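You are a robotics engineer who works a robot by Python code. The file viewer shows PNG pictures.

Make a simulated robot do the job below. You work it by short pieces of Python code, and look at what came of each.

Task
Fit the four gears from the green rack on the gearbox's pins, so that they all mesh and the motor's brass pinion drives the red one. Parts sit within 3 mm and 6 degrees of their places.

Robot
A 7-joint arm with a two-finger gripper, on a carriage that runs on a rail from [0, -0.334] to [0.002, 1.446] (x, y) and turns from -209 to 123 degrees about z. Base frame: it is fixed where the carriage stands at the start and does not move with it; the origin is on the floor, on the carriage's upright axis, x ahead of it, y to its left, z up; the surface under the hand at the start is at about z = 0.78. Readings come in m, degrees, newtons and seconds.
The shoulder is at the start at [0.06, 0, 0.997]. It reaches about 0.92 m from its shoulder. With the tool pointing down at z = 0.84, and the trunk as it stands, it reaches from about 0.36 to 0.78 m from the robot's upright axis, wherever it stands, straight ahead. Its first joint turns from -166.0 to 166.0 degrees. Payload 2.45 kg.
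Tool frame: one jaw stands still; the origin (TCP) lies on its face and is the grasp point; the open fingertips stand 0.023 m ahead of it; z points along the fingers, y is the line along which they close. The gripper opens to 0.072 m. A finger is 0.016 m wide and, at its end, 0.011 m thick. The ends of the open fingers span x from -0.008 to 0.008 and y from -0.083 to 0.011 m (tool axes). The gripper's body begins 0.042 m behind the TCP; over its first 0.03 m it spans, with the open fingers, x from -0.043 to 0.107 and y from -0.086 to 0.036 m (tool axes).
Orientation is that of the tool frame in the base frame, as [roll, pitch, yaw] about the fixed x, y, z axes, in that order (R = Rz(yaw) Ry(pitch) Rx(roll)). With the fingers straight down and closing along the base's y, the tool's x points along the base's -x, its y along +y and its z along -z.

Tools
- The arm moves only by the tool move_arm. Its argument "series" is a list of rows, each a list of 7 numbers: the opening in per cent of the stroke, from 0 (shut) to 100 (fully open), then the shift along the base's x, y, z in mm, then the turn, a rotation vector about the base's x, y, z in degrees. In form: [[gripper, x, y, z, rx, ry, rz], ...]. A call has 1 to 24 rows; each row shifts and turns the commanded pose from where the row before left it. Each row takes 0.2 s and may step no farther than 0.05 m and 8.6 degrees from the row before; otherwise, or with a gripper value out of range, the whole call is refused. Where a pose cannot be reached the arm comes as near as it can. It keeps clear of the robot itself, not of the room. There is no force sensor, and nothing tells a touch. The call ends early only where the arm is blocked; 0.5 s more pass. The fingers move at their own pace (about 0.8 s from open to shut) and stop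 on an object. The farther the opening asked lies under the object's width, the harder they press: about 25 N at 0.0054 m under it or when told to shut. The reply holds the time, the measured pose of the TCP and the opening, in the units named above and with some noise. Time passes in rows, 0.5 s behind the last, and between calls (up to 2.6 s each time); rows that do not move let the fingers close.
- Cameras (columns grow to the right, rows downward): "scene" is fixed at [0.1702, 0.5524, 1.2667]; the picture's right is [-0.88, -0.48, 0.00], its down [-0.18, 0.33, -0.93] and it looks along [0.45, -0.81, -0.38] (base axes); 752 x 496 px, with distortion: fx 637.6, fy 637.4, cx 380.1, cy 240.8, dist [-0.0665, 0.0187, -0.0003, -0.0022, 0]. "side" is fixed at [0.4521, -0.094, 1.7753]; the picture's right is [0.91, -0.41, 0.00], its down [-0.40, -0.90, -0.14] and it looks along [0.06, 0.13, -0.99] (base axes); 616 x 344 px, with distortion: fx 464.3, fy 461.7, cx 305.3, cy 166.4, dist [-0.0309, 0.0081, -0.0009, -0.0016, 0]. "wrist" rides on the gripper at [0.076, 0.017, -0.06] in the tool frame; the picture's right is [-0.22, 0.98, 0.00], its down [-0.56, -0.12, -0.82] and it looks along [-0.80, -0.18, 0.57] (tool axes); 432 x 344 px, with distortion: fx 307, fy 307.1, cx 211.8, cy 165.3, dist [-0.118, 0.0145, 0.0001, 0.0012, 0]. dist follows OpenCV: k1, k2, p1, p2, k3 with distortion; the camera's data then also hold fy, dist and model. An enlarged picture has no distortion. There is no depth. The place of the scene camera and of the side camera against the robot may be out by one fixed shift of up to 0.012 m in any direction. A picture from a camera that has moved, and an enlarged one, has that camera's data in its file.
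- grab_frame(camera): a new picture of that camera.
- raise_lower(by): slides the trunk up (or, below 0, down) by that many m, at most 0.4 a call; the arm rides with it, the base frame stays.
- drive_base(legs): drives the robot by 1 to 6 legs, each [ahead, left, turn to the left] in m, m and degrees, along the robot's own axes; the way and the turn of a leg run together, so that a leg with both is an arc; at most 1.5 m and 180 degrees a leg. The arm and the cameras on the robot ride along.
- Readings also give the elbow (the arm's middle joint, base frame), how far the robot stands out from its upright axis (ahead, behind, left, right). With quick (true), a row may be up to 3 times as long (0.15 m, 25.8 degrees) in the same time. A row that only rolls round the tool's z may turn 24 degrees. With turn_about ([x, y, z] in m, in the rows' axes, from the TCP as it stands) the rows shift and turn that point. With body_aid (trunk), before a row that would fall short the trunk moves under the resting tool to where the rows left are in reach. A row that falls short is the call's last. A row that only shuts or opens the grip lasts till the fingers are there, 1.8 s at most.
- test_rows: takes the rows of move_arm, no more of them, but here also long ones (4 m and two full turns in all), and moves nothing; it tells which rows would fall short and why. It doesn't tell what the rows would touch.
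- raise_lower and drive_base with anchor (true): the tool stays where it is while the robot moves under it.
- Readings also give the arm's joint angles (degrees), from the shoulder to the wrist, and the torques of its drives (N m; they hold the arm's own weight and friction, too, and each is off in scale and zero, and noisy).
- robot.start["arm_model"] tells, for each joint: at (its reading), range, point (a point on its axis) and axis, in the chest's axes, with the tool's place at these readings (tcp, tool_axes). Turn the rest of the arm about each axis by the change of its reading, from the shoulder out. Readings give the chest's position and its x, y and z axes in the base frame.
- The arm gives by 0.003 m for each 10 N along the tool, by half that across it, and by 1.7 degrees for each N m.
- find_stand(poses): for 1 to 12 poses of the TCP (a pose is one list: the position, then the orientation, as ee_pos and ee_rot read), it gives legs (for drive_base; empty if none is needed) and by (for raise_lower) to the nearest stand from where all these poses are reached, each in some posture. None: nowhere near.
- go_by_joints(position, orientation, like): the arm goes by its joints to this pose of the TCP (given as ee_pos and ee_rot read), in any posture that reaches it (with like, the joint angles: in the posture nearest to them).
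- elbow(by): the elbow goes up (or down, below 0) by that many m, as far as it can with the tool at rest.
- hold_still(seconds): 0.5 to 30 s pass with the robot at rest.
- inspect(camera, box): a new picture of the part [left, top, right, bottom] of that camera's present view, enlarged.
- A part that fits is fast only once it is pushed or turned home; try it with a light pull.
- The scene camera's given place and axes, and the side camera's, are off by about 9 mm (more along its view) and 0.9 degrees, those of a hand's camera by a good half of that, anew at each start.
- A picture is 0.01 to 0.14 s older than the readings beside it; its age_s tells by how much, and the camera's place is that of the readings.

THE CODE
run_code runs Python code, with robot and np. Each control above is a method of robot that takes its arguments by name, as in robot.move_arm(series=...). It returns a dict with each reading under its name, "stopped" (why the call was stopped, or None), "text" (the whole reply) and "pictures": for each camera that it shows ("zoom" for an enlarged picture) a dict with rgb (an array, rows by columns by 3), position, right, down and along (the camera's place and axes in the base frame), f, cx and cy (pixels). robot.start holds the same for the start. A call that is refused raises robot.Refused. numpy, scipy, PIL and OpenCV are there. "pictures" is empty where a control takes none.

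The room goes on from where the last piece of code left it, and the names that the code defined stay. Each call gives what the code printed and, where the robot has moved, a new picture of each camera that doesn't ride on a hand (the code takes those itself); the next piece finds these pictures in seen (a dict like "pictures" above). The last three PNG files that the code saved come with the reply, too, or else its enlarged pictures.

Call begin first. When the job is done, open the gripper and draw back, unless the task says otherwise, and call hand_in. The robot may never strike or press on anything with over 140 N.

Request:
begin()

```text
The code runs in /workdir/runs/start0.
clock: 0.0
ee_pos: [0.3326, -0.3067, 1.071]
ee_rot: [180.0, 0.0, 179.9]
grip_width: 0.072
joint angles: [60.4, 11.1, 13.8, 110.5, -22.1, 69.0, -64.1]
joint torques: [-0.23, -14.71, 0.92, -7.84, 0.04, -0.3, 0.04]
elbow: [0.1239, -0.0957, 1.3896]
trunk travel left (down, up): [-0.48, 0.11]
robot x, y, heading: [-0.0026, -0.0013, 0.2]
stands out: [0.395, 0.228, 1.656, 0.544]
chest position: [0.0001, 0.0001, 0.9976]
chest axes: [[1.0, 0.0, 0.0], [0.0, 1.0, 0.0], [0.0, 0.0, 1.0]]
at 0 s; pictures: scene, side
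```

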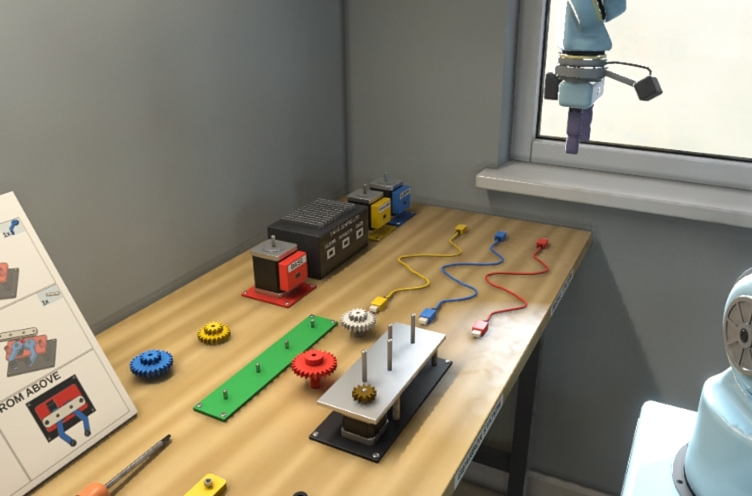

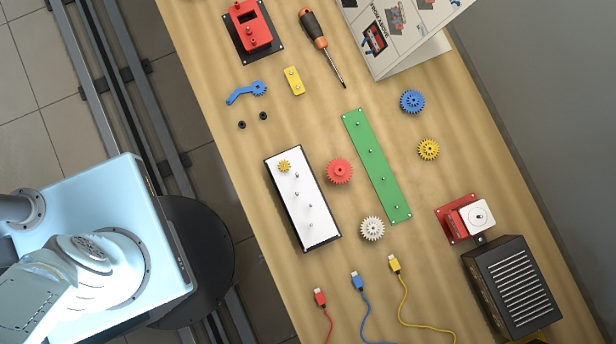

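```python
import pprint
s=robot.start
print(s.keys())
for k in s:
    if k not in('pictures',): pprint.pprint({k:s[k]})
for k,p in s['pictures'].items():
    print(k,{a:b for a,b in p.items() if a!='rgb'})
r1=robot.inspect(camera='scene',box=[120,290,480,470])
r2=robot.inspect(camera='side',box=[250,80,460,270])
print(r1['text'])
print({a:b for a,b in r1['pictures']['zoom'].items() if a!='rgb'}, r1['pictures']['zoom']['rgb'].shape)
```

```text
dict_keys(['stopped', 'text', 'clock', 'ee_pos', 'ee_rot', 'grip_width', 'joint angles', 'joint torques', 'elbow', 'trunk travel left (down, up)', 'robot x, y, heading', 'stands out', 'chest position', 'chest axes', 'pictures', 'arm_model'])
{'stopped': None}
{'text': 'clock: 0.0\n'
         'ee_pos: [0.3326, -0.3067, 1.071]\n'
         'ee_rot: [180.0, 0.0, 179.9]\n'
         'grip_width: 0.072\n'
         'joint angles: [60.4, 11.1, 13.8, 110.5, -22.1, 69.0, -64.1]\n'
         'joint torques: [-0.23, -14.71, 0.92, -7.84, 0.04, -0.3, 0.04]\n'
         'elbow: [0.1239, -0.0957, 1.3896]\n'
         'trunk travel left (down, up): [-0.48, 0.11]\n'
         'robot x, y, heading: [-0.0026, -0.0013, 0.2]\n'
         'stands out: [0.395, 0.228, 1.656, 0.544]\n'
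         'chest position: [0.0001, 0.0001, 0.9976]\n'
         'chest axes: [[1.0, 0.0, 0.0], [0.0, 1.0, 0.0], [0.0, 0.0, 1.0]]'}
{'clock': 0.0}
{'ee_pos': [0.3326, -0.3067, 1.071]}
{'ee_rot': [180.0, 0.0, 179.9]}
{'grip_width': 0.072}
{'joint angles': [60.4, 11.1, 13.8, 110.5, -22.1, 69.0, -64.1]}
{'joint torques': [-0.23, -14.71, 0.92, -7.84, 0.04, -0.3, 0.04]}
{'elbow': [0.1239, -0.0957, 1.3896]}
{'trunk travel left (down, up)': [-0.48, 0.11]}
{'robot x, y, heading': [-0.0026, -0.0013, 0.2]}
{'stands out': [0.395, 0.228, 1.656, 0.544]}
{'chest position': [0.0001, 0.0001, 0.9976]}
{'chest axes': [[1.0, 0.0, 0.0], [0.0, 1.0, 0.0], [0.0, 0.0, 1.0]]}
{'arm_model': {'at': [60.35, 11.12, 13.85, 110.47, -22.07, 69.02, -64.12],
               'axis': [[0.0, 0.0, -1.0],
                        [0.8691, 0.4946, 0.0],
                        [0.0954, -0.1676, 0.9812],
                        [0.7277, 0.6844, 0.0462],
                        [0.603, -0.6062, -0.5186],
                        [0.7792, 0.3779, -0.5001],
                        [0.0, 0.0, -1.0]],
               'point': [[0.06, 0.0, -0.1684],
                         [0.06, 0.0, 0.0],
                         [0.0716, -0.0204, 0.1195],
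                         [0.1247, -0.0952, 0.3911],
                         [0.1998, -0.1736, 0.37],
                         [0.3327, -0.3072, 0.2557],
                         [0.3327, -0.3072, 0.1857]],
               'range': [[-164.0, 164.0],
                         [-84.0, 118.0],
                         [-147.0, 147.0],
                         [2.0, 147.0],
                         [-164.0, 164.0],
                         [-164.0, 164.0],
                         [-172.0, 172.0]],
               'slides': [False, False, False, False, False, False, False],
               'tcp': [0.3327, -0.3072, 0.0741],
               'tool_axes': [[-1.0, 0.0001, 0.0],
                             [0.0001, 1.0, 0.0],
                             [0.0, 0.0, -1.0]]}}
scene {'position': array([0.1702, 0.5524, 1.2667]), 'right': array([-0.8764, -0.4815,  0.    ]), 'down': array([-0.1819,  0.331 , -0.9259]), 'along': array([ 0.4458, -0.8115, -0.3777]), 'f': 637.6, 'cx': 380.1, 'cy': 240.8, 'fy': 637.4, 'dist': array([-0.0665,  0.0187, -0.0003, -0.0022,  0.    ]), 'model': 'radial', 'age_s': 0.098}
wrist {'position': array([ 0.2563, -0.2897,  1.1296]), 'right': array([ 0.2189,  0.9757, -0.001 ]), 'down': array([ 0.5594, -0.1247,  0.8195]), 'along': array([ 0.7994, -0.18  , -0.5731]), 'f': 307.0, 'cx': 211.8, 'cy': 165.3, 'fy': 307.1, 'dist': array([-1.18e-01,  1.45e-02,  1.00e-04,  1.20e-03,  0.00e+00]), 'model': 'radial', 'age_s': 0.026}
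side {'position': array([ 0.4521, -0.094 ,  1.7753]), 'right': array([ 0.9133, -0.4073,  0.    ]), 'down': array([-0.4034, -0.9045, -0.1384]), 'along': array([ 0.0564,  0.1264, -0.9904]), 'f': 464.3, 'cx': 305.3, 'cy': 166.4, 'fy': 461.7, 'dist': array([-0.0309,  0.0081, -0.0009, -0.0016,  0.    ]), 'model': 'radial', 'age_s': 0.071}
2.06 times; it has an f, cx and cy of its own
{'position': array([0.1702, 0.5524, 1.2667]), 'right': array([-0.8764, -0.4815,  0.    ]), 'down': array([-0.1819,  0.331 , -0.9259]), 'along': array([ 0.4458, -0.8115, -0.3777]), 'f': 1312.4, 'cx': 543.6, 'cy': -42.3, 'age_s': 0.098} (497, 752, 3)
at 0 s; pictures: 002_zoom.png, 003_zoom.png
```

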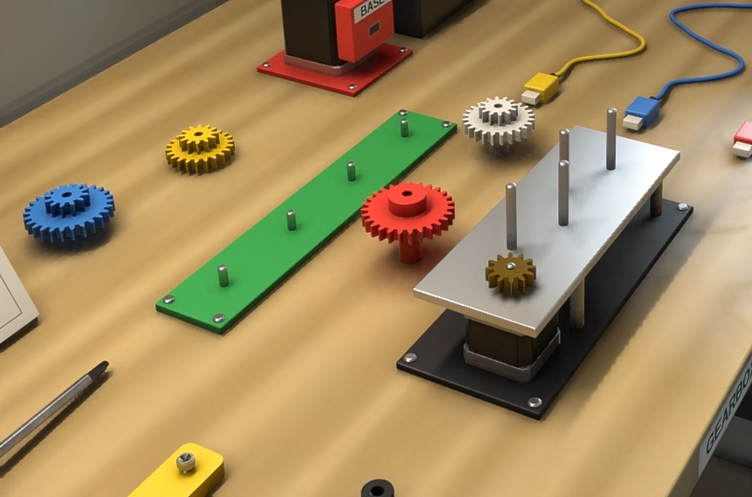

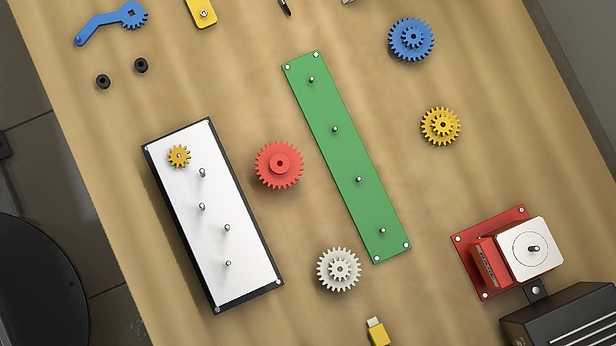

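```python
from PIL import Image
import cv2
def zoom(cam,box):
    r=robot.inspect(camera=cam,box=box); return r['pictures']['zoom']
Z={}
Z['s_by']=zoom('scene',[120,305,245,388])
Z['s_rw']=zoom('scene',[275,300,410,395])
Z['s_gb']=zoom('scene',[305,305,460,430])
for k in Z: Image.fromarray(Z[k]['rgb']).save(k+'.png')
```

```text
at 0 s; pictures: s_by.png, s_rw.png, s_gb.png
```

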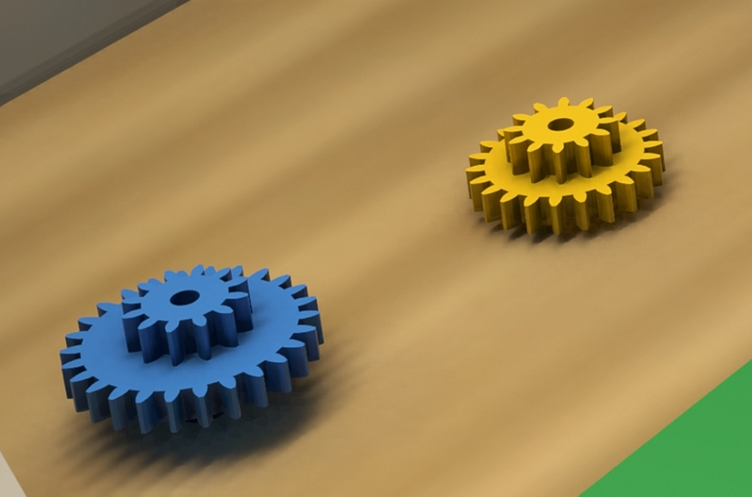

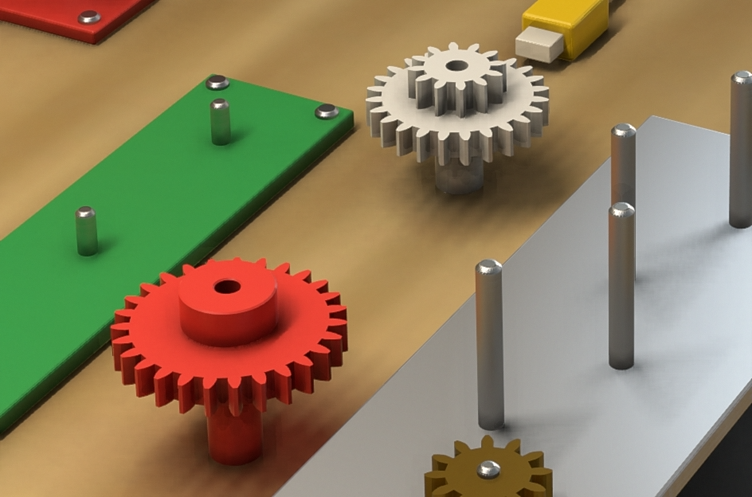

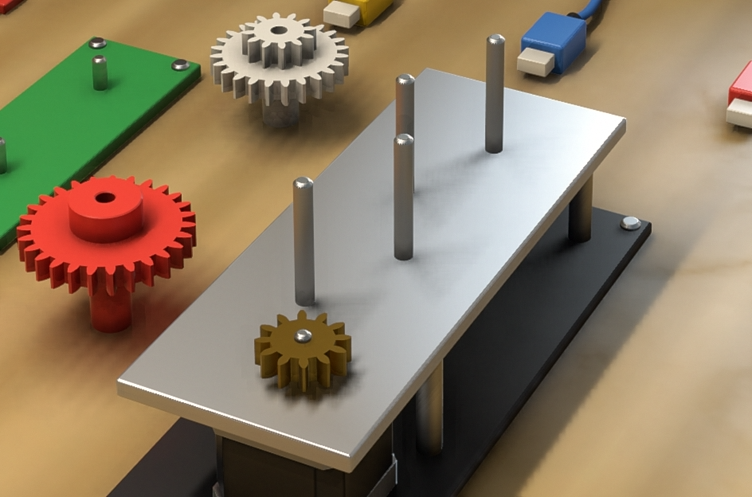

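```python
Z['t_by']=zoom('side',[370,85,470,165])
Z['t_rw']=zoom('side',[305,150,405,245])
Z['t_gb']=zoom('side',[250,140,360,255])
for k in ['t_by','t_rw','t_gb']: Image.fromarray(Z[k]['rgb']).save(k+'.png'); print(Z[k]['rgb'].shape,Z[k]['f'])
```

```text
(346, 616, 3) 1987.9
(346, 616, 3) 1678.4
(346, 616, 3) 1387.1
at 0 s; pictures: t_by.png, t_rw.png, t_gb.png
```

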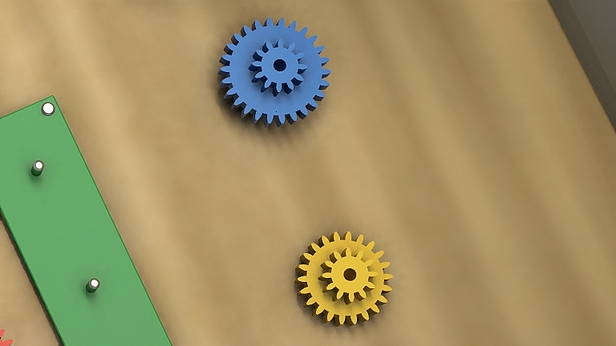

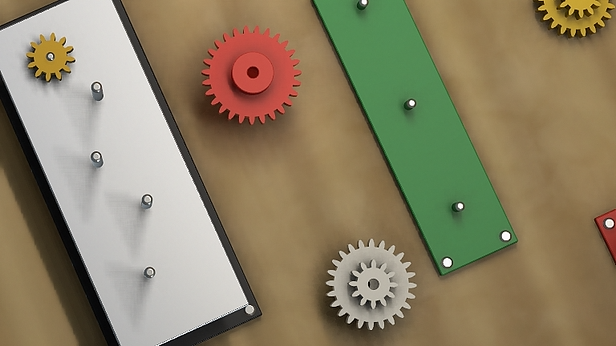

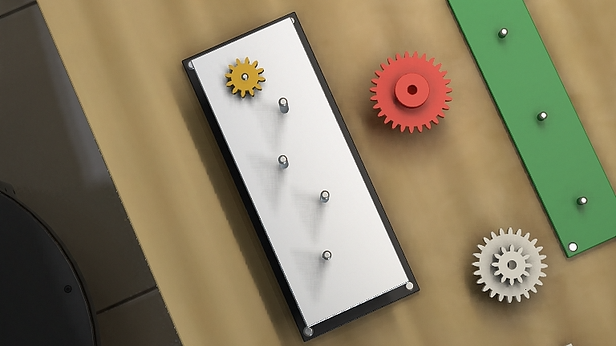

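```python
def ray(p,u,v):
    fy=p.get('fy',p['f'])
    x=(u-p['cx'])/p['f']; y=(v-p['cy'])/fy
    if 'dist' in p and p['dist'] is not None:
        K=np.array([[p['f'],0,p['cx']],[0,fy,p['cy']],[0,0,1.]])
        x,y=cv2.undistortPoints(np.array([[[u,v]]],float),K,np.array(p['dist'],float))[0,0]
    d=np.array(p['right'])*x+np.array(p['down'])*y+np.array(p['along'])
    return np.array(p['position'],float),d/np.linalg.norm(d)
def tri(rays):
    A=np.zeros((3,3));b=np.zeros(3)
    for o,d in rays:
        M=np.eye(3)-np.outer(d,d);A+=M;b+=M@o
    X=np.linalg.solve(A,b)
    return X,[np.linalg.norm(np.cross(X-o,d)) for o,d in rays]
def proj(p,X):
    X=np.array(X,float)-p['position']
    x=X@p['right'];y=X@p['down'];z=X@p['along']
    x=x/z;y=y/z
    if 'dist' in p and p['dist'] is not None:
        k1,k2,p1,p2,k3=p['dist'];r2=x*x+y*y
        g=1+k1*r2+k2*r2*r2+k3*r2**3
        x,y=x*g+2*p1*x*y+p2*(r2+2*x*x),y*g+p1*(r2+2*y*y)+2*p2*x*y
    return np.stack([p['f']*x+p['cx'],p.get('fy',p['f'])*y+p['cy']],-1)
pts={'pinion':(('s_gb',304,335),('t_gb',245,76)),
'p1':(('s_gb',303,181),('t_gb',283,102)),
'p2':(('s_gb',403,137),('t_gb',283,160)),
'p3':(('s_gb',405,78),('t_gb',325,194)),
'p4':(('s_gb',496,38),('t_gb',327,254)),
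'red':(('s_rw',228,287),('t_rw',253,72)),
'white':(('s_rw',457,66),('t_rw',373,284)),
'blue':(('s_by',185,297),('t_by',280,65)),
'yellow':(('s_by',561,124),('t_by',350,274)),
'r4':(('s_rw',220,102),('t_rw',460,206)),
'r3':(('s_rw',86,210),('t_rw',412,103)),
}
P0={}
for k,v in pts.items():
    X,e=tri([ray(Z[a],u,w) for a,u,w in v]);P0[k]=X;print(k,X.round(4),np.round(e,4))
for a,b in [('pinion','p1'),('p1','p2'),('p2','p3'),('p3','p4')]: print(a,b,np.linalg.norm((P0[a]-P0[b])[:2]))
Image.fromarray(robot.start['pictures']['wrist']['rgb']).save('w.png')
```

```text
pinion [0.4676 0.0444 0.8486] [0.0012 0.0012]
p1 [0.4837 0.0148 0.8776] [0.0021 0.0021]
p2 [ 0.4688 -0.0197  0.8783] [0.0026 0.0026]
p3 [ 0.4847 -0.0509  0.8784] [0.0026 0.0026]
p4 [ 0.4704 -0.0864  0.8792] [0.0029 0.0029]
red [ 0.5698 -0.0079  0.8329] [0.0023 0.0023]
white [ 0.5838 -0.1431  0.8247] [0.004 0.004]
blue [0.7809 0.0683 0.81  ] [0.0022 0.0022]
yellow [ 0.7694 -0.0405  0.8025] [0.0032 0.0032]
r4 [ 0.6512 -0.1242  0.8044] [0.0038 0.0038]
r3 [ 0.651  -0.0591  0.8035] [0.003 0.003]
pinion p1 0.033750479854102136
p1 p2 0.03759918145077238
p2 p3 0.03494962003228217
p3 p4 0.038302944613363046
at 0 s; pictures: w.png
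```

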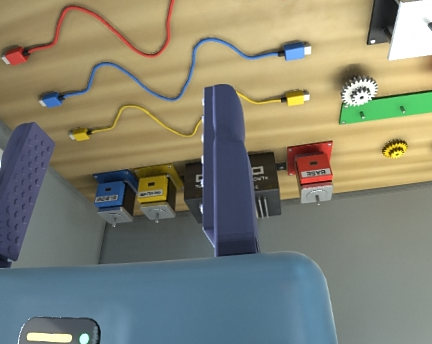

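```python
Z['g1']=zoom('scene',[520,75,645,158])
Image.fromarray(Z['g1']['rgb']).save('g1.png')
Z['g2']=zoom('wrist',[0,60,290,290])
Image.fromarray(Z['g2']['rgb']).save('g2.png')
print(Z['g2']['rgb'].shape, Z['g2']['f'])
for yaw in (180,90,-90):
  for X in ([0.78,0.068,0.825],[0.768,0.068,0.825],[0.768,0.068,0.90],[0.77,-0.04,0.82],[0.48,0.015,0.90]):
    try:
        r=robot.find_stand(poses=[X+[180,0,yaw]])
        print(yaw,X,r['text'])
    except Exception as e: print(e)
```

```text
(343, 432, 3) 421.2
180 [0.78, 0.068, 0.825] legs: None
by: None
180 [0.768, 0.068, 0.825] legs: None
by: None
180 [0.768, 0.068, 0.9] legs: None
by: None
180 [0.77, -0.04, 0.82] legs: None
by: None
180 [0.48, 0.015, 0.9] legs: []
by: 0.0
90 [0.78, 0.068, 0.825] legs: None
by: None
90 [0.768, 0.068, 0.825] legs: None
by: None
90 [0.768, 0.068, 0.9] legs: None
by: None
90 [0.77, -0.04, 0.82] legs: None
by: None
90 [0.48, 0.015, 0.9] legs: []
by: 0.0
-90 [0.78, 0.068, 0.825] legs: None
by: None
-90 [0.768, 0.068, 0.825] legs: None
by: None
-90 [0.768, 0.068, 0.9] legs: None
by: None
-90 [0.77, -0.04, 0.82] legs: None
by: None
-90 [0.48, 0.015, 0.9] legs: []
by: 0.0
at 0 s; pictures: scene, side, g1.png, g2.png
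```

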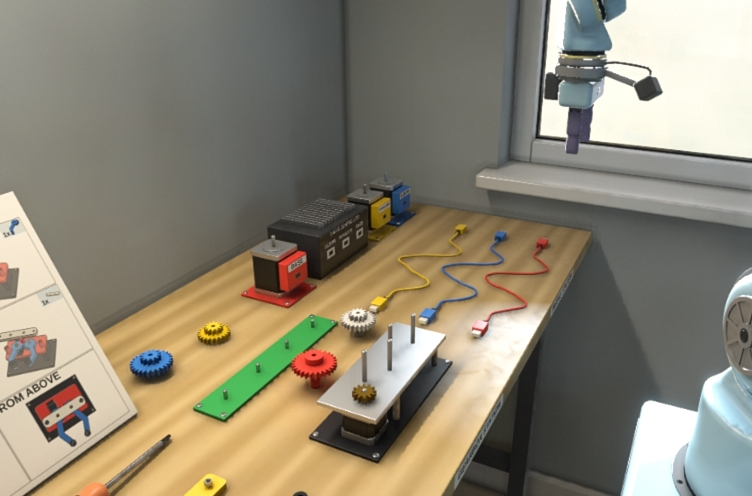

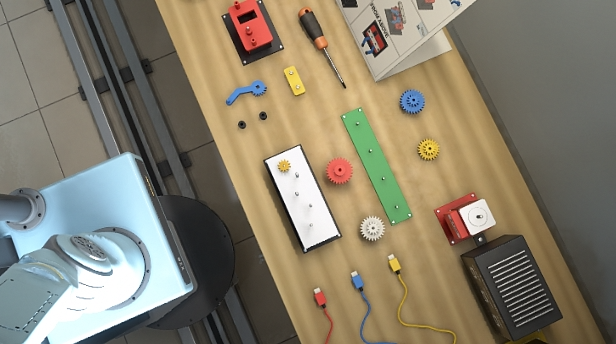

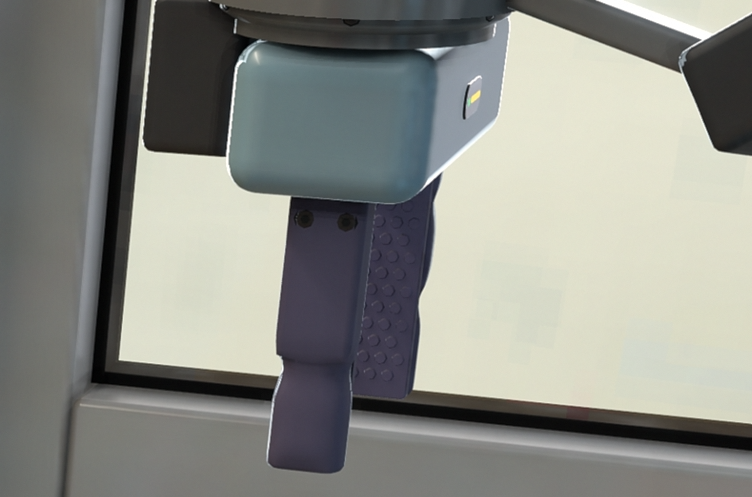

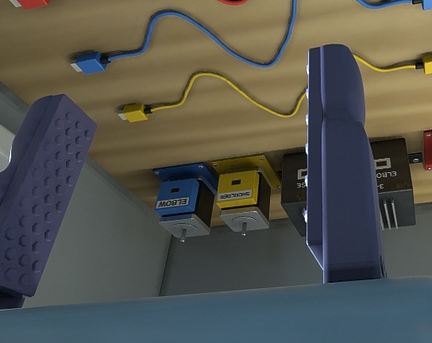

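```python
from scipy.spatial.transform import Rotation as Rot
p=np.array(robot.start['ee_pos'])
for X in ([0.77,-0.04,0.82],[0.755,-0.04,0.82],[0.78,0.068,0.825],[0.766,0.068,0.825]):
    d=(np.array(X)-p)*1000
    r=robot.test_rows(series=[[100,0,300,0,0,0,0],[100,d[0],d[1]-300,d[2],0,0,0]])
    print(X,r['text'])
for tilt in (0,5,10,15,20):
    R=Rot.from_euler('y',-tilt,degrees=True)*Rot.from_euler('xyz',[180,0,180],degrees=True)
    for X in ([0.75,0,0.825],[0.76,0,0.825],[0.77,0,0.825],[0.78,0,0.825]):
        r=robot.find_stand(poses=[X+list(R.as_euler('xyz',degrees=True))])
        print(tilt,X,r['text'].replace('\n',' '))
```

```text
[0.77, -0.04, 0.82] every row is in reach
[0.755, -0.04, 0.82] every row is in reach
[0.78, 0.068, 0.825] every row is in reach
[0.766, 0.068, 0.825] every row is in reach
0 [0.75, 0, 0.825] legs: [] by: 0.0
0 [0.76, 0, 0.825] legs: None by: None
0 [0.77, 0, 0.825] legs: None by: None
0 [0.78, 0, 0.825] legs: None by: None
5 [0.75, 0, 0.825] legs: [] by: 0.0
5 [0.76, 0, 0.825] legs: [] by: 0.0
5 [0.77, 0, 0.825] legs: [] by: 0.0
5 [0.78, 0, 0.825] legs: None by: None
10 [0.75, 0, 0.825] legs: [] by: 0.0
10 [0.76, 0, 0.825] legs: [] by: 0.0
10 [0.77, 0, 0.825] legs: [] by: 0.0
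10 [0.78, 0, 0.825] legs: [] by: 0.0
15 [0.75, 0, 0.825] legs: [] by: 0.0
15 [0.76, 0, 0.825] legs: [] by: 0.0
15 [0.77, 0, 0.825] legs: [] by: 0.0
15 [0.78, 0, 0.825] legs: [] by: 0.0
20 [0.75, 0, 0.825] legs: [] by: 0.0
20 [0.76, 0, 0.825] legs: [] by: 0.0
20 [0.77, 0, 0.825] legs: [] by: 0.0
20 [0.78, 0, 0.825] legs: [] by: 0.0
at 0 s; pictures: scene, side
```

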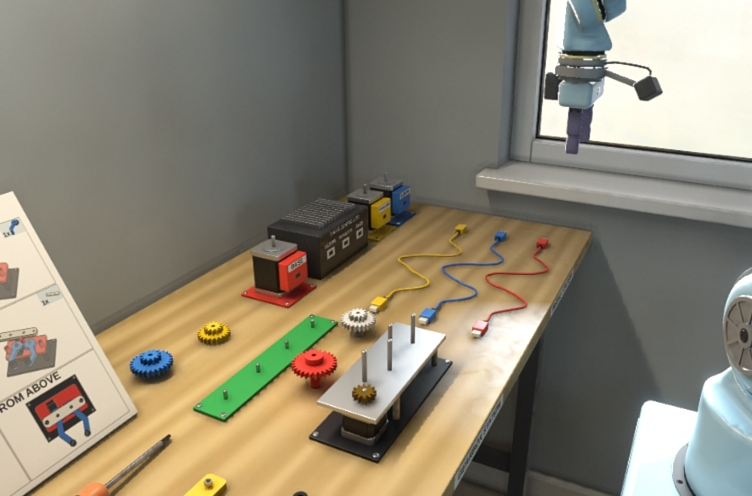

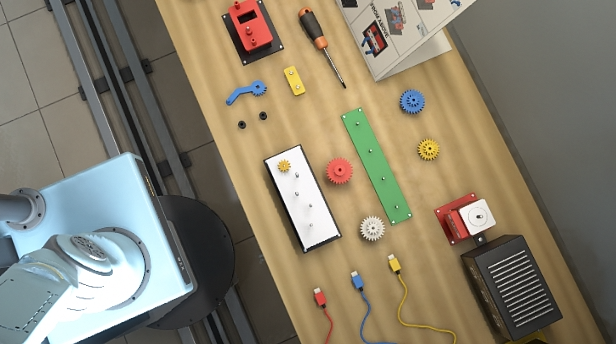

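```python
FULL={'scene':robot.start['pictures']['scene'],'side':robot.start['pictures']['side']}
SZ={'scene':(752,496),'side':(616,344),'wrist':(432,344)}
def zoom_at(cam,uv,k=6):
    W,H=SZ[cam]; w=W/k;h=H/k
    l=int(round(np.clip(uv[0]-w/2,0,W-w-1)));t=int(round(np.clip(uv[1]-h/2,0,H-h-1)))
    z=zoom(cam,[l,t,l+int(w),t+int(h)]); z['cam']=cam
    return z
def crop(p,uv,r,s=3):
    im=p['rgb']; M=np.array([[s,0,-(uv[0]-r)*s],[0,s,-(uv[1]-r)*s]],float)
    return cv2.warpAffine(im,M,(int(2*r*s),int(2*r*s)),flags=cv2.INTER_CUBIC)
def save(n,im): Image.fromarray(im).save(n+'.png')
T={}
for k in ['pinion','yellow','blue','white','red','p2','p4']:
    T[k]=zoom_at('side',proj(FULL['side'],P0[k]))
    print(k,T[k]['f'],T[k]['rgb'].shape)
ims=[crop(T[k],proj(T[k],P0[k]),100,2.5) for k in ['pinion','yellow','blue','white','red','p2']]
save('a',np.vstack([np.hstack(ims[:3]),np.hstack(ims[3:])]))
```

```text
pinion 2801.8 (346, 616, 3)
yellow 2776.3 (346, 616, 3)
blue 2778.7 (346, 616, 3)
white 2786.6 (346, 616, 3)
red 2799.0 (346, 616, 3)
p2 2799.5 (346, 616, 3)
p4 2794.9 (346, 616, 3)
at 0 s; pictures: a.png
```

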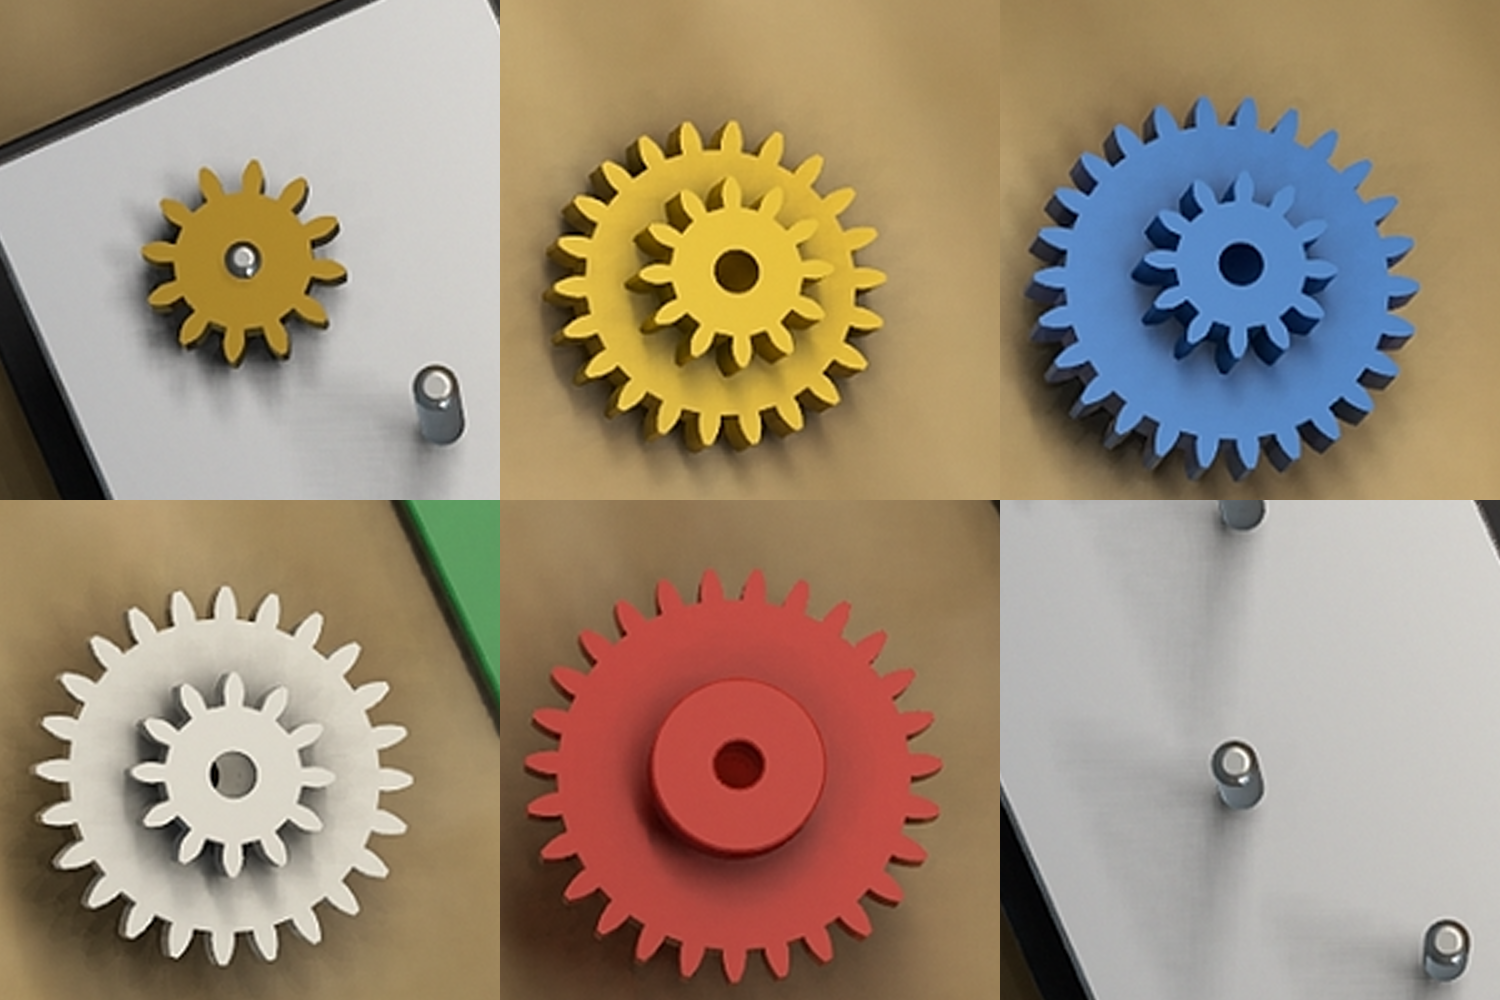

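```python
S={}
for k in ['pinion','yellow','blue','white','red','p2','p4','r3']:
    S[k]=zoom_at('scene',proj(FULL['scene'],P0[k]-[0,0,0.01]))
T['r3']=zoom_at('side',proj(FULL['side'],(P0['r3']+P0['r4'])/2))
def Rof(e): return Rot.from_euler('xyz',e,degrees=True)
class St: pass
C=St(); C.p=np.array([0.3327,-0.3072,1.0717]); C.R=Rof([180,0,180]); C.g=100; C.last=robot.start
def meas(r=None):
    r=r or C.last
    return np.array(r['ee_pos']),Rof(r['ee_rot'])
def report(r):
    p,R=meas(r)
    print('t',r['clock'],'pos',r['ee_pos'],'rot',r['ee_rot'],'grip',r['grip_width'],'dpos mm',((p-C.p)*1000).round(1),'drot',(R*C.R.inv()).as_rotvec(degrees=True).round(2),'stopped',r['stopped'])
def goto(p=None,R=None,g=None,step=0.03,astep=7,extra=0,quiet=False):
    p=C.p if p is None else np.array(p,float); R=C.R if R is None else R; g=C.g if g is None else g
    d=p-C.p; rv=(R*C.R.inv()).as_rotvec(degrees=True)
    n=max(1,int(np.ceil(max(np.linalg.norm(d)/step,np.linalg.norm(rv)/astep)-1e-9)))
    rows=[[float(g)]+list(map(float,d*1000/n))+list(map(float,rv/n)) for i in range(n)]+[[float(g),0,0,0,0,0,0]]*extra
    while rows:
        r=robot.move_arm(series=rows[:24]); rows=rows[24:]
        C.last=r
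        if r['stopped']:
            print('STOPPED',r['text']); C.p,C.R=meas(r); C.g=g; return r
    C.p=p;C.R=R;C.g=g
    if not quiet: report(r)
    return r
def down(yaw): return Rof([180,0,yaw])
r=goto([0.42,-0.01,0.98],down(180),extra=2)
print(r['text']); print(r['pictures'].keys())
w=robot.grab_frame(camera='wrist'); print(w.keys(), w['text'])
save('w',cv2.resize(w['pictures']['wrist']['rgb'],None,fx=2,fy=2,interpolation=cv2.INTER_CUBIC))
```

```text
t 2.8 pos [0.4219, -0.0079, 0.9788] rot [180.0, 0.0, 179.9] grip 0.072 dpos mm [ 1.9  2.1 -1.2] drot [-0.   0.  -0.1] stopped None
clock: 2.8
ee_pos: [0.4219, -0.0079, 0.9788]
ee_rot: [180.0, 0.0, 179.9]
grip_width: 0.072
joint angles: [24.3, 13.7, 26.3, 127.9, -21.6, 46.8, -3.6]
joint torques: [0.59, -13.56, 1.49, -5.99, 0.11, -0.2, -0.02]
elbow: [0.1834, -0.0394, 1.3817]
joints allow a turn about the tool's z of: [190.0, -200.0]
trunk travel left (down, up): [-0.48, 0.11]
robot x, y, heading: [-0.0026, -0.0013, 0.2]
stands out: [0.478, 0.228, 1.656, 0.544]
chest position: [0.0002, 0.0001, 0.9976]
chest axes: [[1.0, 0.0, -0.0001], [0.0, 1.0, 0.0], [0.0001, 0.0, 1.0]]
dict_keys([])
dict_keys(['stopped', 'text', 'taken', 'pictures']) taken
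at 3 s; pictures: scene, side, w.png
```

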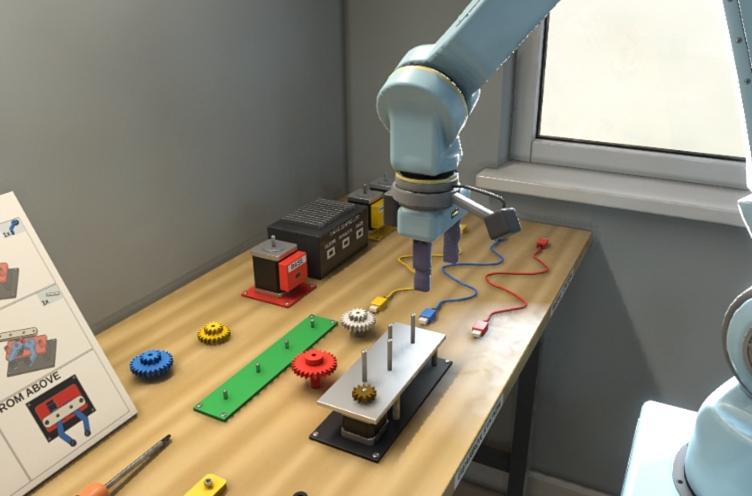

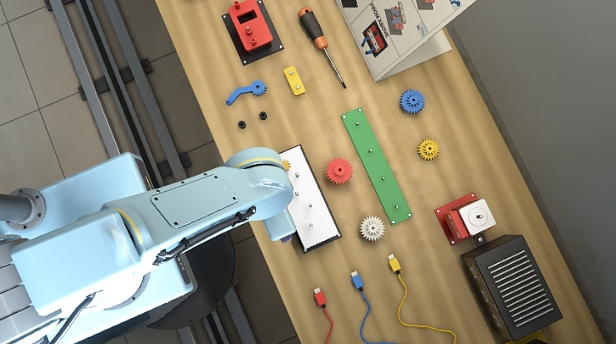

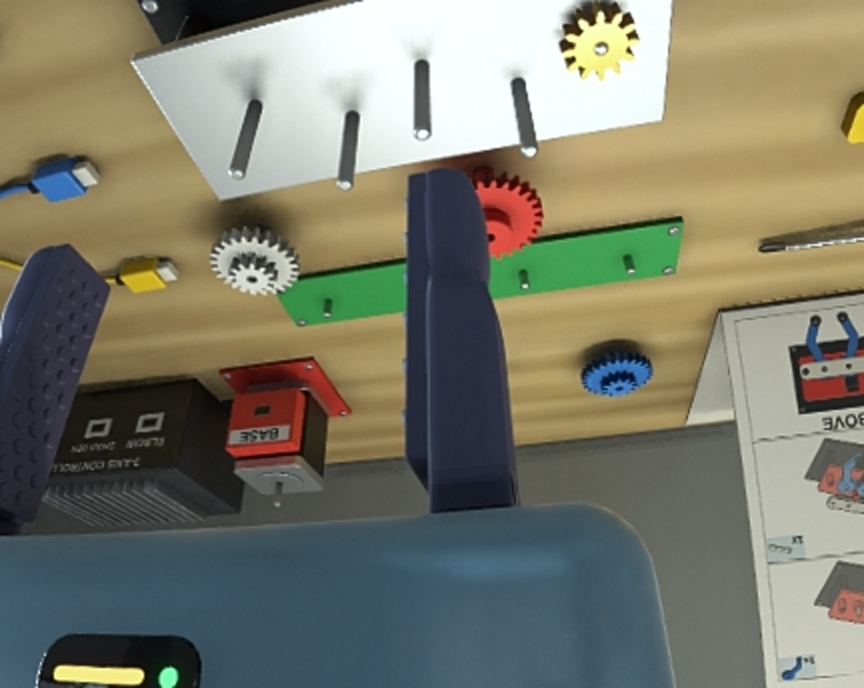

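```python
for i in range(4):
    r=robot.hold_still(seconds=0.5); report(r)
for d in ([0,0,0],[0,0,0],[-0.002,0,0],[0,-0.002,0],[0,0,0.001],[0.0005,0,0],[0.0005,0,0],[0.0005,0,0]):
    r=goto(C.p+d)
for i in range(3):
    w=robot.grab_frame(camera='wrist')['pictures']['wrist'];print(w['position'],w['along'],w['right'])
```

```text
t 3.3 pos [0.4216, -0.0082, 0.9789] rot [180.0, 0.0, 179.9] grip 0.072 dpos mm [ 1.6  1.8 -1.1] drot [-0.   0.  -0.1] stopped None
t 3.8 pos [0.4216, -0.0082, 0.9789] rot [180.0, 0.0, 179.9] grip 0.072 dpos mm [ 1.6  1.8 -1.1] drot [-0.   0.  -0.1] stopped None
t 4.3 pos [0.4216, -0.0082, 0.9789] rot [180.0, 0.0, 179.9] grip 0.072 dpos mm [ 1.6  1.8 -1.1] drot [-0.   0.  -0.1] stopped None
t 4.8 pos [0.4216, -0.0082, 0.9789] rot [180.0, 0.0, 179.9] grip 0.072 dpos mm [ 1.6  1.8 -1.1] drot [-0.   0.  -0.1] stopped None
t 5.1 pos [0.4216, -0.0082, 0.9789] rot [180.0, 0.0, 179.9] grip 0.072 dpos mm [ 1.6  1.8 -1.1] drot [-0.   0.  -0.1] stopped None
t 5.4 pos [0.4216, -0.0082, 0.9789] rot [180.0, 0.0, 179.9] grip 0.072 dpos mm [ 1.6  1.8 -1.1] drot [-0.   0.  -0.1] stopped None
t 5.9 pos [0.4195, -0.0093, 0.9787] rot [180.0, 0.0, 179.9] grip 0.072 dpos mm [ 1.5  0.7 -1.3] drot [-0.   0.  -0.1] stopped None
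t 6.4 pos [0.4173, -0.014, 0.9779] rot [180.0, 0.0, 179.9] grip 0.072 dpos mm [-0.7 -2.  -2.1] drot [-0.   0.  -0.1] stopped None
t 7.0 pos [0.418, -0.0121, 0.9787] rot [180.0, 0.0, 179.9] grip 0.072 dpos mm [ 0.  -0.1 -2.3] drot [-0.   0.  -0.1] stopped None
t 7.3 pos [0.4181, -0.0121, 0.9787] rot [180.0, 0.0, 179.9] grip 0.072 dpos mm [-0.4 -0.1 -2.3] drot [-0.   0.  -0.1] stopped None
t 7.8 pos [0.4185, -0.0131, 0.9803] rot [180.0, 0.0, 179.9] grip 0.072 dpos mm [-0.5 -1.1 -0.7] drot [-0.   0.  -0.1] stopped None
t 8.3 pos [0.4196, -0.0125, 0.9798] rot [180.0, 0.0, 179.9] grip 0.072 dpos mm [ 0.1 -0.5 -1.2] drot [-0.   0.  -0.1] stopped None
[0.343  0.0043 1.0388] [ 0.799  -0.1783 -0.5742] [2.18e-01 9.76e-01 3.00e-04]
[0.343  0.0043 1.0388] [ 0.799  -0.1783 -0.5742] [2.18e-01 9.76e-01 3.00e-04]
[0.343  0.0043 1.0388] [ 0.799  -0.1783 -0.5742] [2.18e-01 9.76e-01 3.00e-04]
at 8 s; pictures: scene, side
```

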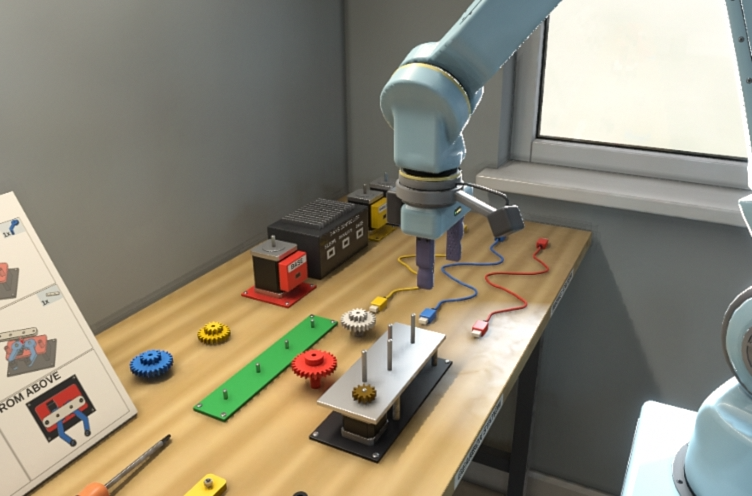

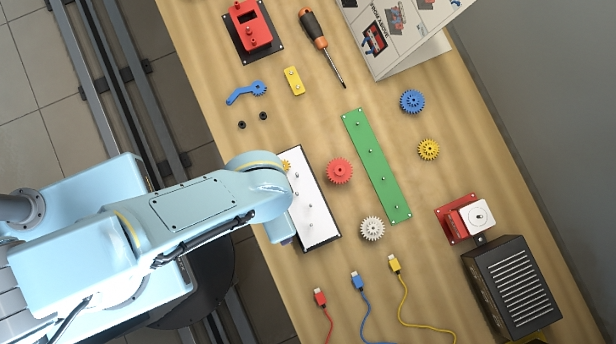

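```python
def gray(im): return cv2.cvtColor(im,cv2.COLOR_RGB2GRAY).astype(np.float32)
def match(im,tpl):
    res=cv2.matchTemplate(im.astype(np.float32),tpl.astype(np.float32),cv2.TM_CCOEFF_NORMED)
    _,m,_,(x,y)=cv2.minMaxLoc(res)
    def sp(a,b,c): return 0.5*(a-c)/(a-2*b+c)
    return np.array([x+sp(*res[y,x-1:x+2]),y+sp(*res[y-1:y+2,x])]),m
uvf=proj(FULL['scene'],C.p+[0,0.005,-0.02])
w0=robot.grab_frame(camera='wrist')['pictures']['wrist']
uvw=proj(w0,P0['p2'])
zs=zoom_at('scene',uvf); zw=zoom_at('wrist',uvw)
save('a',zs['rgb']);save('b',zw['rgb'])
print(uvf,uvw,zs['f'],zw['f'],zw['rgb'].shape)
```

```text
[427.6836602  289.94876189] [217.90234015  76.06179071] 3818.4 1781.0 (343, 432, 3)
at 8 s; pictures: a.png, b.png
```

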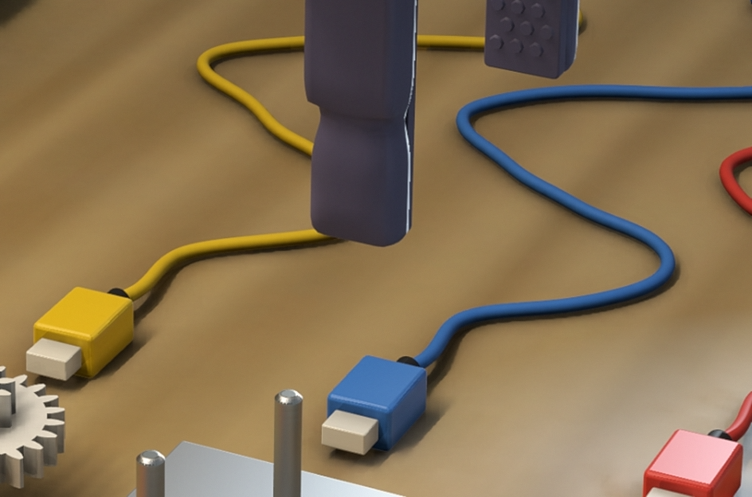

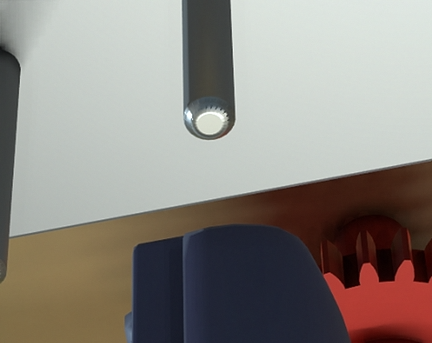

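```python
ts=gray(zs['rgb'])[60:255,300:425]; 
uvw2=uvw+[0,-10]
zw=zoom_at('wrist',uvw2); save('b',zw['rgb'])
tw=gray(zw['rgb'])[140:210,175:245]
def track():
    a=zoom_at('scene',uvf); b=zoom_at('wrist',uvw2)
    ua,ma=match(gray(a['rgb']),ts); ub,mb=match(gray(b['rgb']),tw)
    return np.r_[ua,ub],b
u0,b0=track(); cp0=C.p.copy(); mp0=np.array(C.last['ee_pos'])
# jacobians
Xf=C.p+[0,0.005,-0.015]
J=np.zeros((4,3))
for i in range(3):
    e=np.eye(3)[i]*1e-3
    J[:2,i]=proj(zs,Xf+e)-proj(zs,Xf); J[2:,i]=proj(b0,P0['p2']-e)-proj(b0,P0['p2'])
print(J.round(2))
for d in [[0,1,0],[0,1,0],[0,1,0],[0,-0.5,0],[0,-0.5,0],[0,-0.5,0],[1,0,0],[1,0,0],[-0.5,0,0],[-0.5,0,0],[0,0,-1],[0,0,-1],[0,0,2],[0,0,0]]:
    r=goto(C.p+np.array(d)*1e-3,extra=1,quiet=True)
    u,b=track(); x=np.linalg.lstsq(J,u-u0,rcond=None)[0]
    print('cmd',((C.p-cp0)*1e3).round(1),'meas',((np.array(r['ee_pos'])-mp0)*1e3).round(1),'vis',x.round(2),'res',(J@x-(u-u0)).round(1),r['ee_rot'],r['clock'])
```

```text
[[-5.12 -2.37  0.16]
 [-1.2   2.19 -5.06]
 [-1.82 -8.78 -0.11]
 [-7.16  1.59 -5.82]]
cmd [0. 1. 0.] meas [ 0.4  1.6 -0.1] vis [-0.02  1.48  0.45] res [-0. -0.  0.  0.] [180.0, 0.0, 179.9] 8.8
cmd [0. 2. 0.] meas [-1.5  3.5  1.4] vis [-0.2   2.26  0.23] res [ 1.   1.  -0.2 -0.9] [180.0, 0.0, 179.9] 9.3
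cmd [0. 3. 0.] meas [-1.2  4.3  0.3] vis [-0.75  3.14  0.38] res [ 1.3  1.3 -0.2 -1.1] [180.0, 0.0, 179.9] 10.0
cmd [0.  2.5 0. ] meas [-1.2  4.2  0.3] vis [-0.71  3.14  0.3 ] res [ 1.1  1.  -0.2 -0.9] [180.0, 0.0, 179.9] 10.5
cmd [0. 2. 0.] meas [-0.7  3.   0.6] vis [-0.14  2.27  0.2 ] res [ 0.7  0.7 -0.1 -0.6] [180.0, 0.0, 179.9] 11.0
cmd [0.  1.5 0. ] meas [0.1 2.5 0.8] vis [-0.06  2.18  0.81] res [ 0.3  0.3 -0.1 -0.3] [180.0, 0.0, 179.9] 11.5
cmd [1.  1.5 0. ] meas [1.3 1.8 0.4] vis [1.21 1.78 0.92] res [-1.  -1.   0.2  0.8] [180.0, 0.0, 179.9] 12.0
cmd [2.  1.5 0. ] meas [1.9 0.5 1.4] vis [2.86 1.32 0.34] res [-1.2 -1.2  0.2  1. ] [180.0, 0.0, 179.9] 12.5
cmd [1.5 1.5 0. ] meas [1.4 1.5 2. ] vis [2.23 0.85 0.27] res [ 0.2  0.2 -0.  -0.1] [180.0, 0.0, 179.9] 13.0
cmd [1.  1.5 0. ] meas [1.5 1.5 1.9] vis [1.89 0.91 0.58] res [-0.6 -0.6  0.1  0.5] [180.0, 0.0, 179.9] 13.5
cmd [ 1.   1.5 -1. ] meas [0.4 2.3 0.4] vis [1.31 1.88 0.03] res [ 0.4  0.4 -0.1 -0.4] [180.0, 0.0, 179.9] 14.0
cmd [ 1.   1.5 -2. ] meas [ 1.7  2.2 -0.4] vis [ 1.31  1.86 -0.85] res [ 0.7  0.7 -0.1 -0.6] [180.0, 0.0, 179.9] 14.5
cmd [1.  1.5 0. ] meas [0.9 1.4 0. ] vis [1.56 1.28 0.32] res [-0. -0.  0.  0.] [180.0, 0.0, 179.9] 15.2
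cmd [1.  1.5 0. ] meas [1.  1.5 0. ] vis [1.6  1.4  0.41] res [-0.1 -0.1  0.   0.1] [180.0, 0.0, 179.9] 15.7
at 16 s; pictures: scene, side, b.png
```

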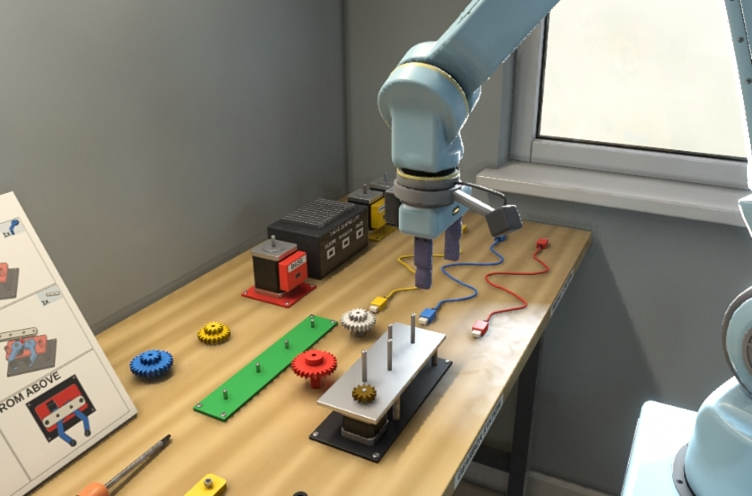

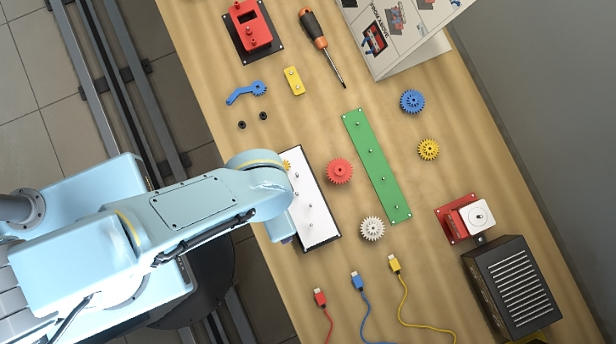

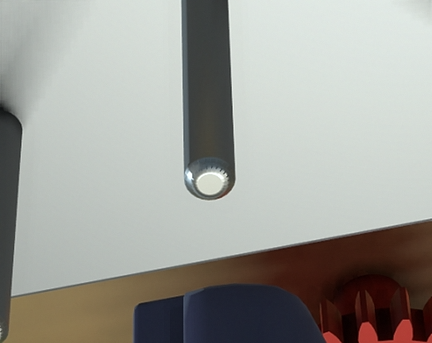

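```python
VIEWS=[]
FE=['pinion','p1','p2','p3','p4','red','white','blue','yellow']
def collect(name,feats=FE,PP=None,k=5):
    PP=PP or P0
    r=robot.hold_still(seconds=0.5); C.last=r
    w=robot.grab_frame(camera='wrist')['pictures']['wrist']
    V=dict(name=name,full=w,z={},p=np.array(r['ee_pos']),R=Rof(r['ee_rot']),cp=C.p.copy(),cR=C.R,j=r['joint angles'])
    for f in feats:
        if (PP[f]-w['position'])@w['along']<0.05: continue
        d=(PP[f]-w['position']); 
        if d@w['along']/np.linalg.norm(d)<0.72: continue
        uv=proj(w,PP[f])
        if 10<uv[0]<422 and 8<uv[1]<250:
            V['z'][f]=zoom_at('wrist',uv,k)
    VIEWS.append(V); print(name,list(V['z']),r['joint angles'])
    return V
goto([0.45,-0.01,0.96],down(180));collect('A')
goto([0.45,0.04,0.96],down(135));collect('B')
goto([0.48,0.04,0.96],down(90));collect('C')
goto([0.45,-0.01,0.97],down(180))
goto([0.43,-0.04,0.96],down(225));collect('D')
goto([0.46,-0.075,0.96],down(270));collect('E')
save('a',np.vstack([np.hstack([v['full']['rgb'] for v in VIEWS[:3]]),np.hstack([v['full']['rgb'] for v in VIEWS[2:5]])]))
```

```text
t 16.6 pos [0.4497, -0.0111, 0.9597] rot [180.0, -0.1, 179.9] grip 0.072 dpos mm [-0.3 -1.1 -0.3] drot [ 0.   0.1 -0.1] stopped None
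A ['p1', 'p2', 'p3', 'p4', 'red', 'white', 'blue', 'yellow'] [24.1, 19.3, 26.9, 124.1, -25.6, 45.8, 0.3]
t 18.8 pos [0.4482, 0.0403, 0.9597] rot [-179.9, 0.2, 135.0] grip 0.072 dpos mm [-1.8  0.3 -0.3] drot [-0.21 -0.07 -0.  ] stopped None
B ['p1', 'p2', 'p3', 'p4', 'red', 'white', 'yellow'] [8.2, 18.3, 16.6, 124.1, -20.2, 44.7, 47.6]
t 21.1 pos [0.4799, 0.0398, 0.9595] rot [-179.8, 0.2, 89.8] grip 0.072 dpos mm [-0.1 -0.2 -0.5] drot [-0.2  0.2 -0.2] stopped None
C ['p1', 'p2', 'p3', 'p4', 'red', 'white'] [-1.4, 21.2, 4.9, 118.1, -15.5, 47.7, 85.8]
t 24.6 pos [0.4495, -0.0107, 0.97] rot [-180.0, -0.1, 179.9] grip 0.072 dpos mm [-0.5 -0.7  0. ] drot [ 0.   0.1 -0.1] stopped None
t 26.4 pos [0.4287, -0.0413, 0.9598] rot [180.0, -0.1, -134.9] grip 0.072 dpos mm [-1.3 -1.3 -0.2] drot [-0.07  0.07  0.1 ] stopped None
D ['pinion', 'p1', 'p2', 'p3', 'p4', 'red', 'blue', 'yellow'] [36.9, 18.6, 36.5, 127.5, -29.6, 45.1, -44.3]
t 28.7 pos [0.4604, -0.0736, 0.96] rot [-180.0, -0.1, -89.9] grip 0.072 dpos mm [0.4 1.4 0. ] drot [-0.1 -0.   0.1] stopped None
E ['pinion', 'p1', 'p2', 'p3', 'red'] [45.5, 25.1, 44.2, 120.8, -39.0, 50.8, -88.3]
at 29 s; pictures: scene, side, a.png
```

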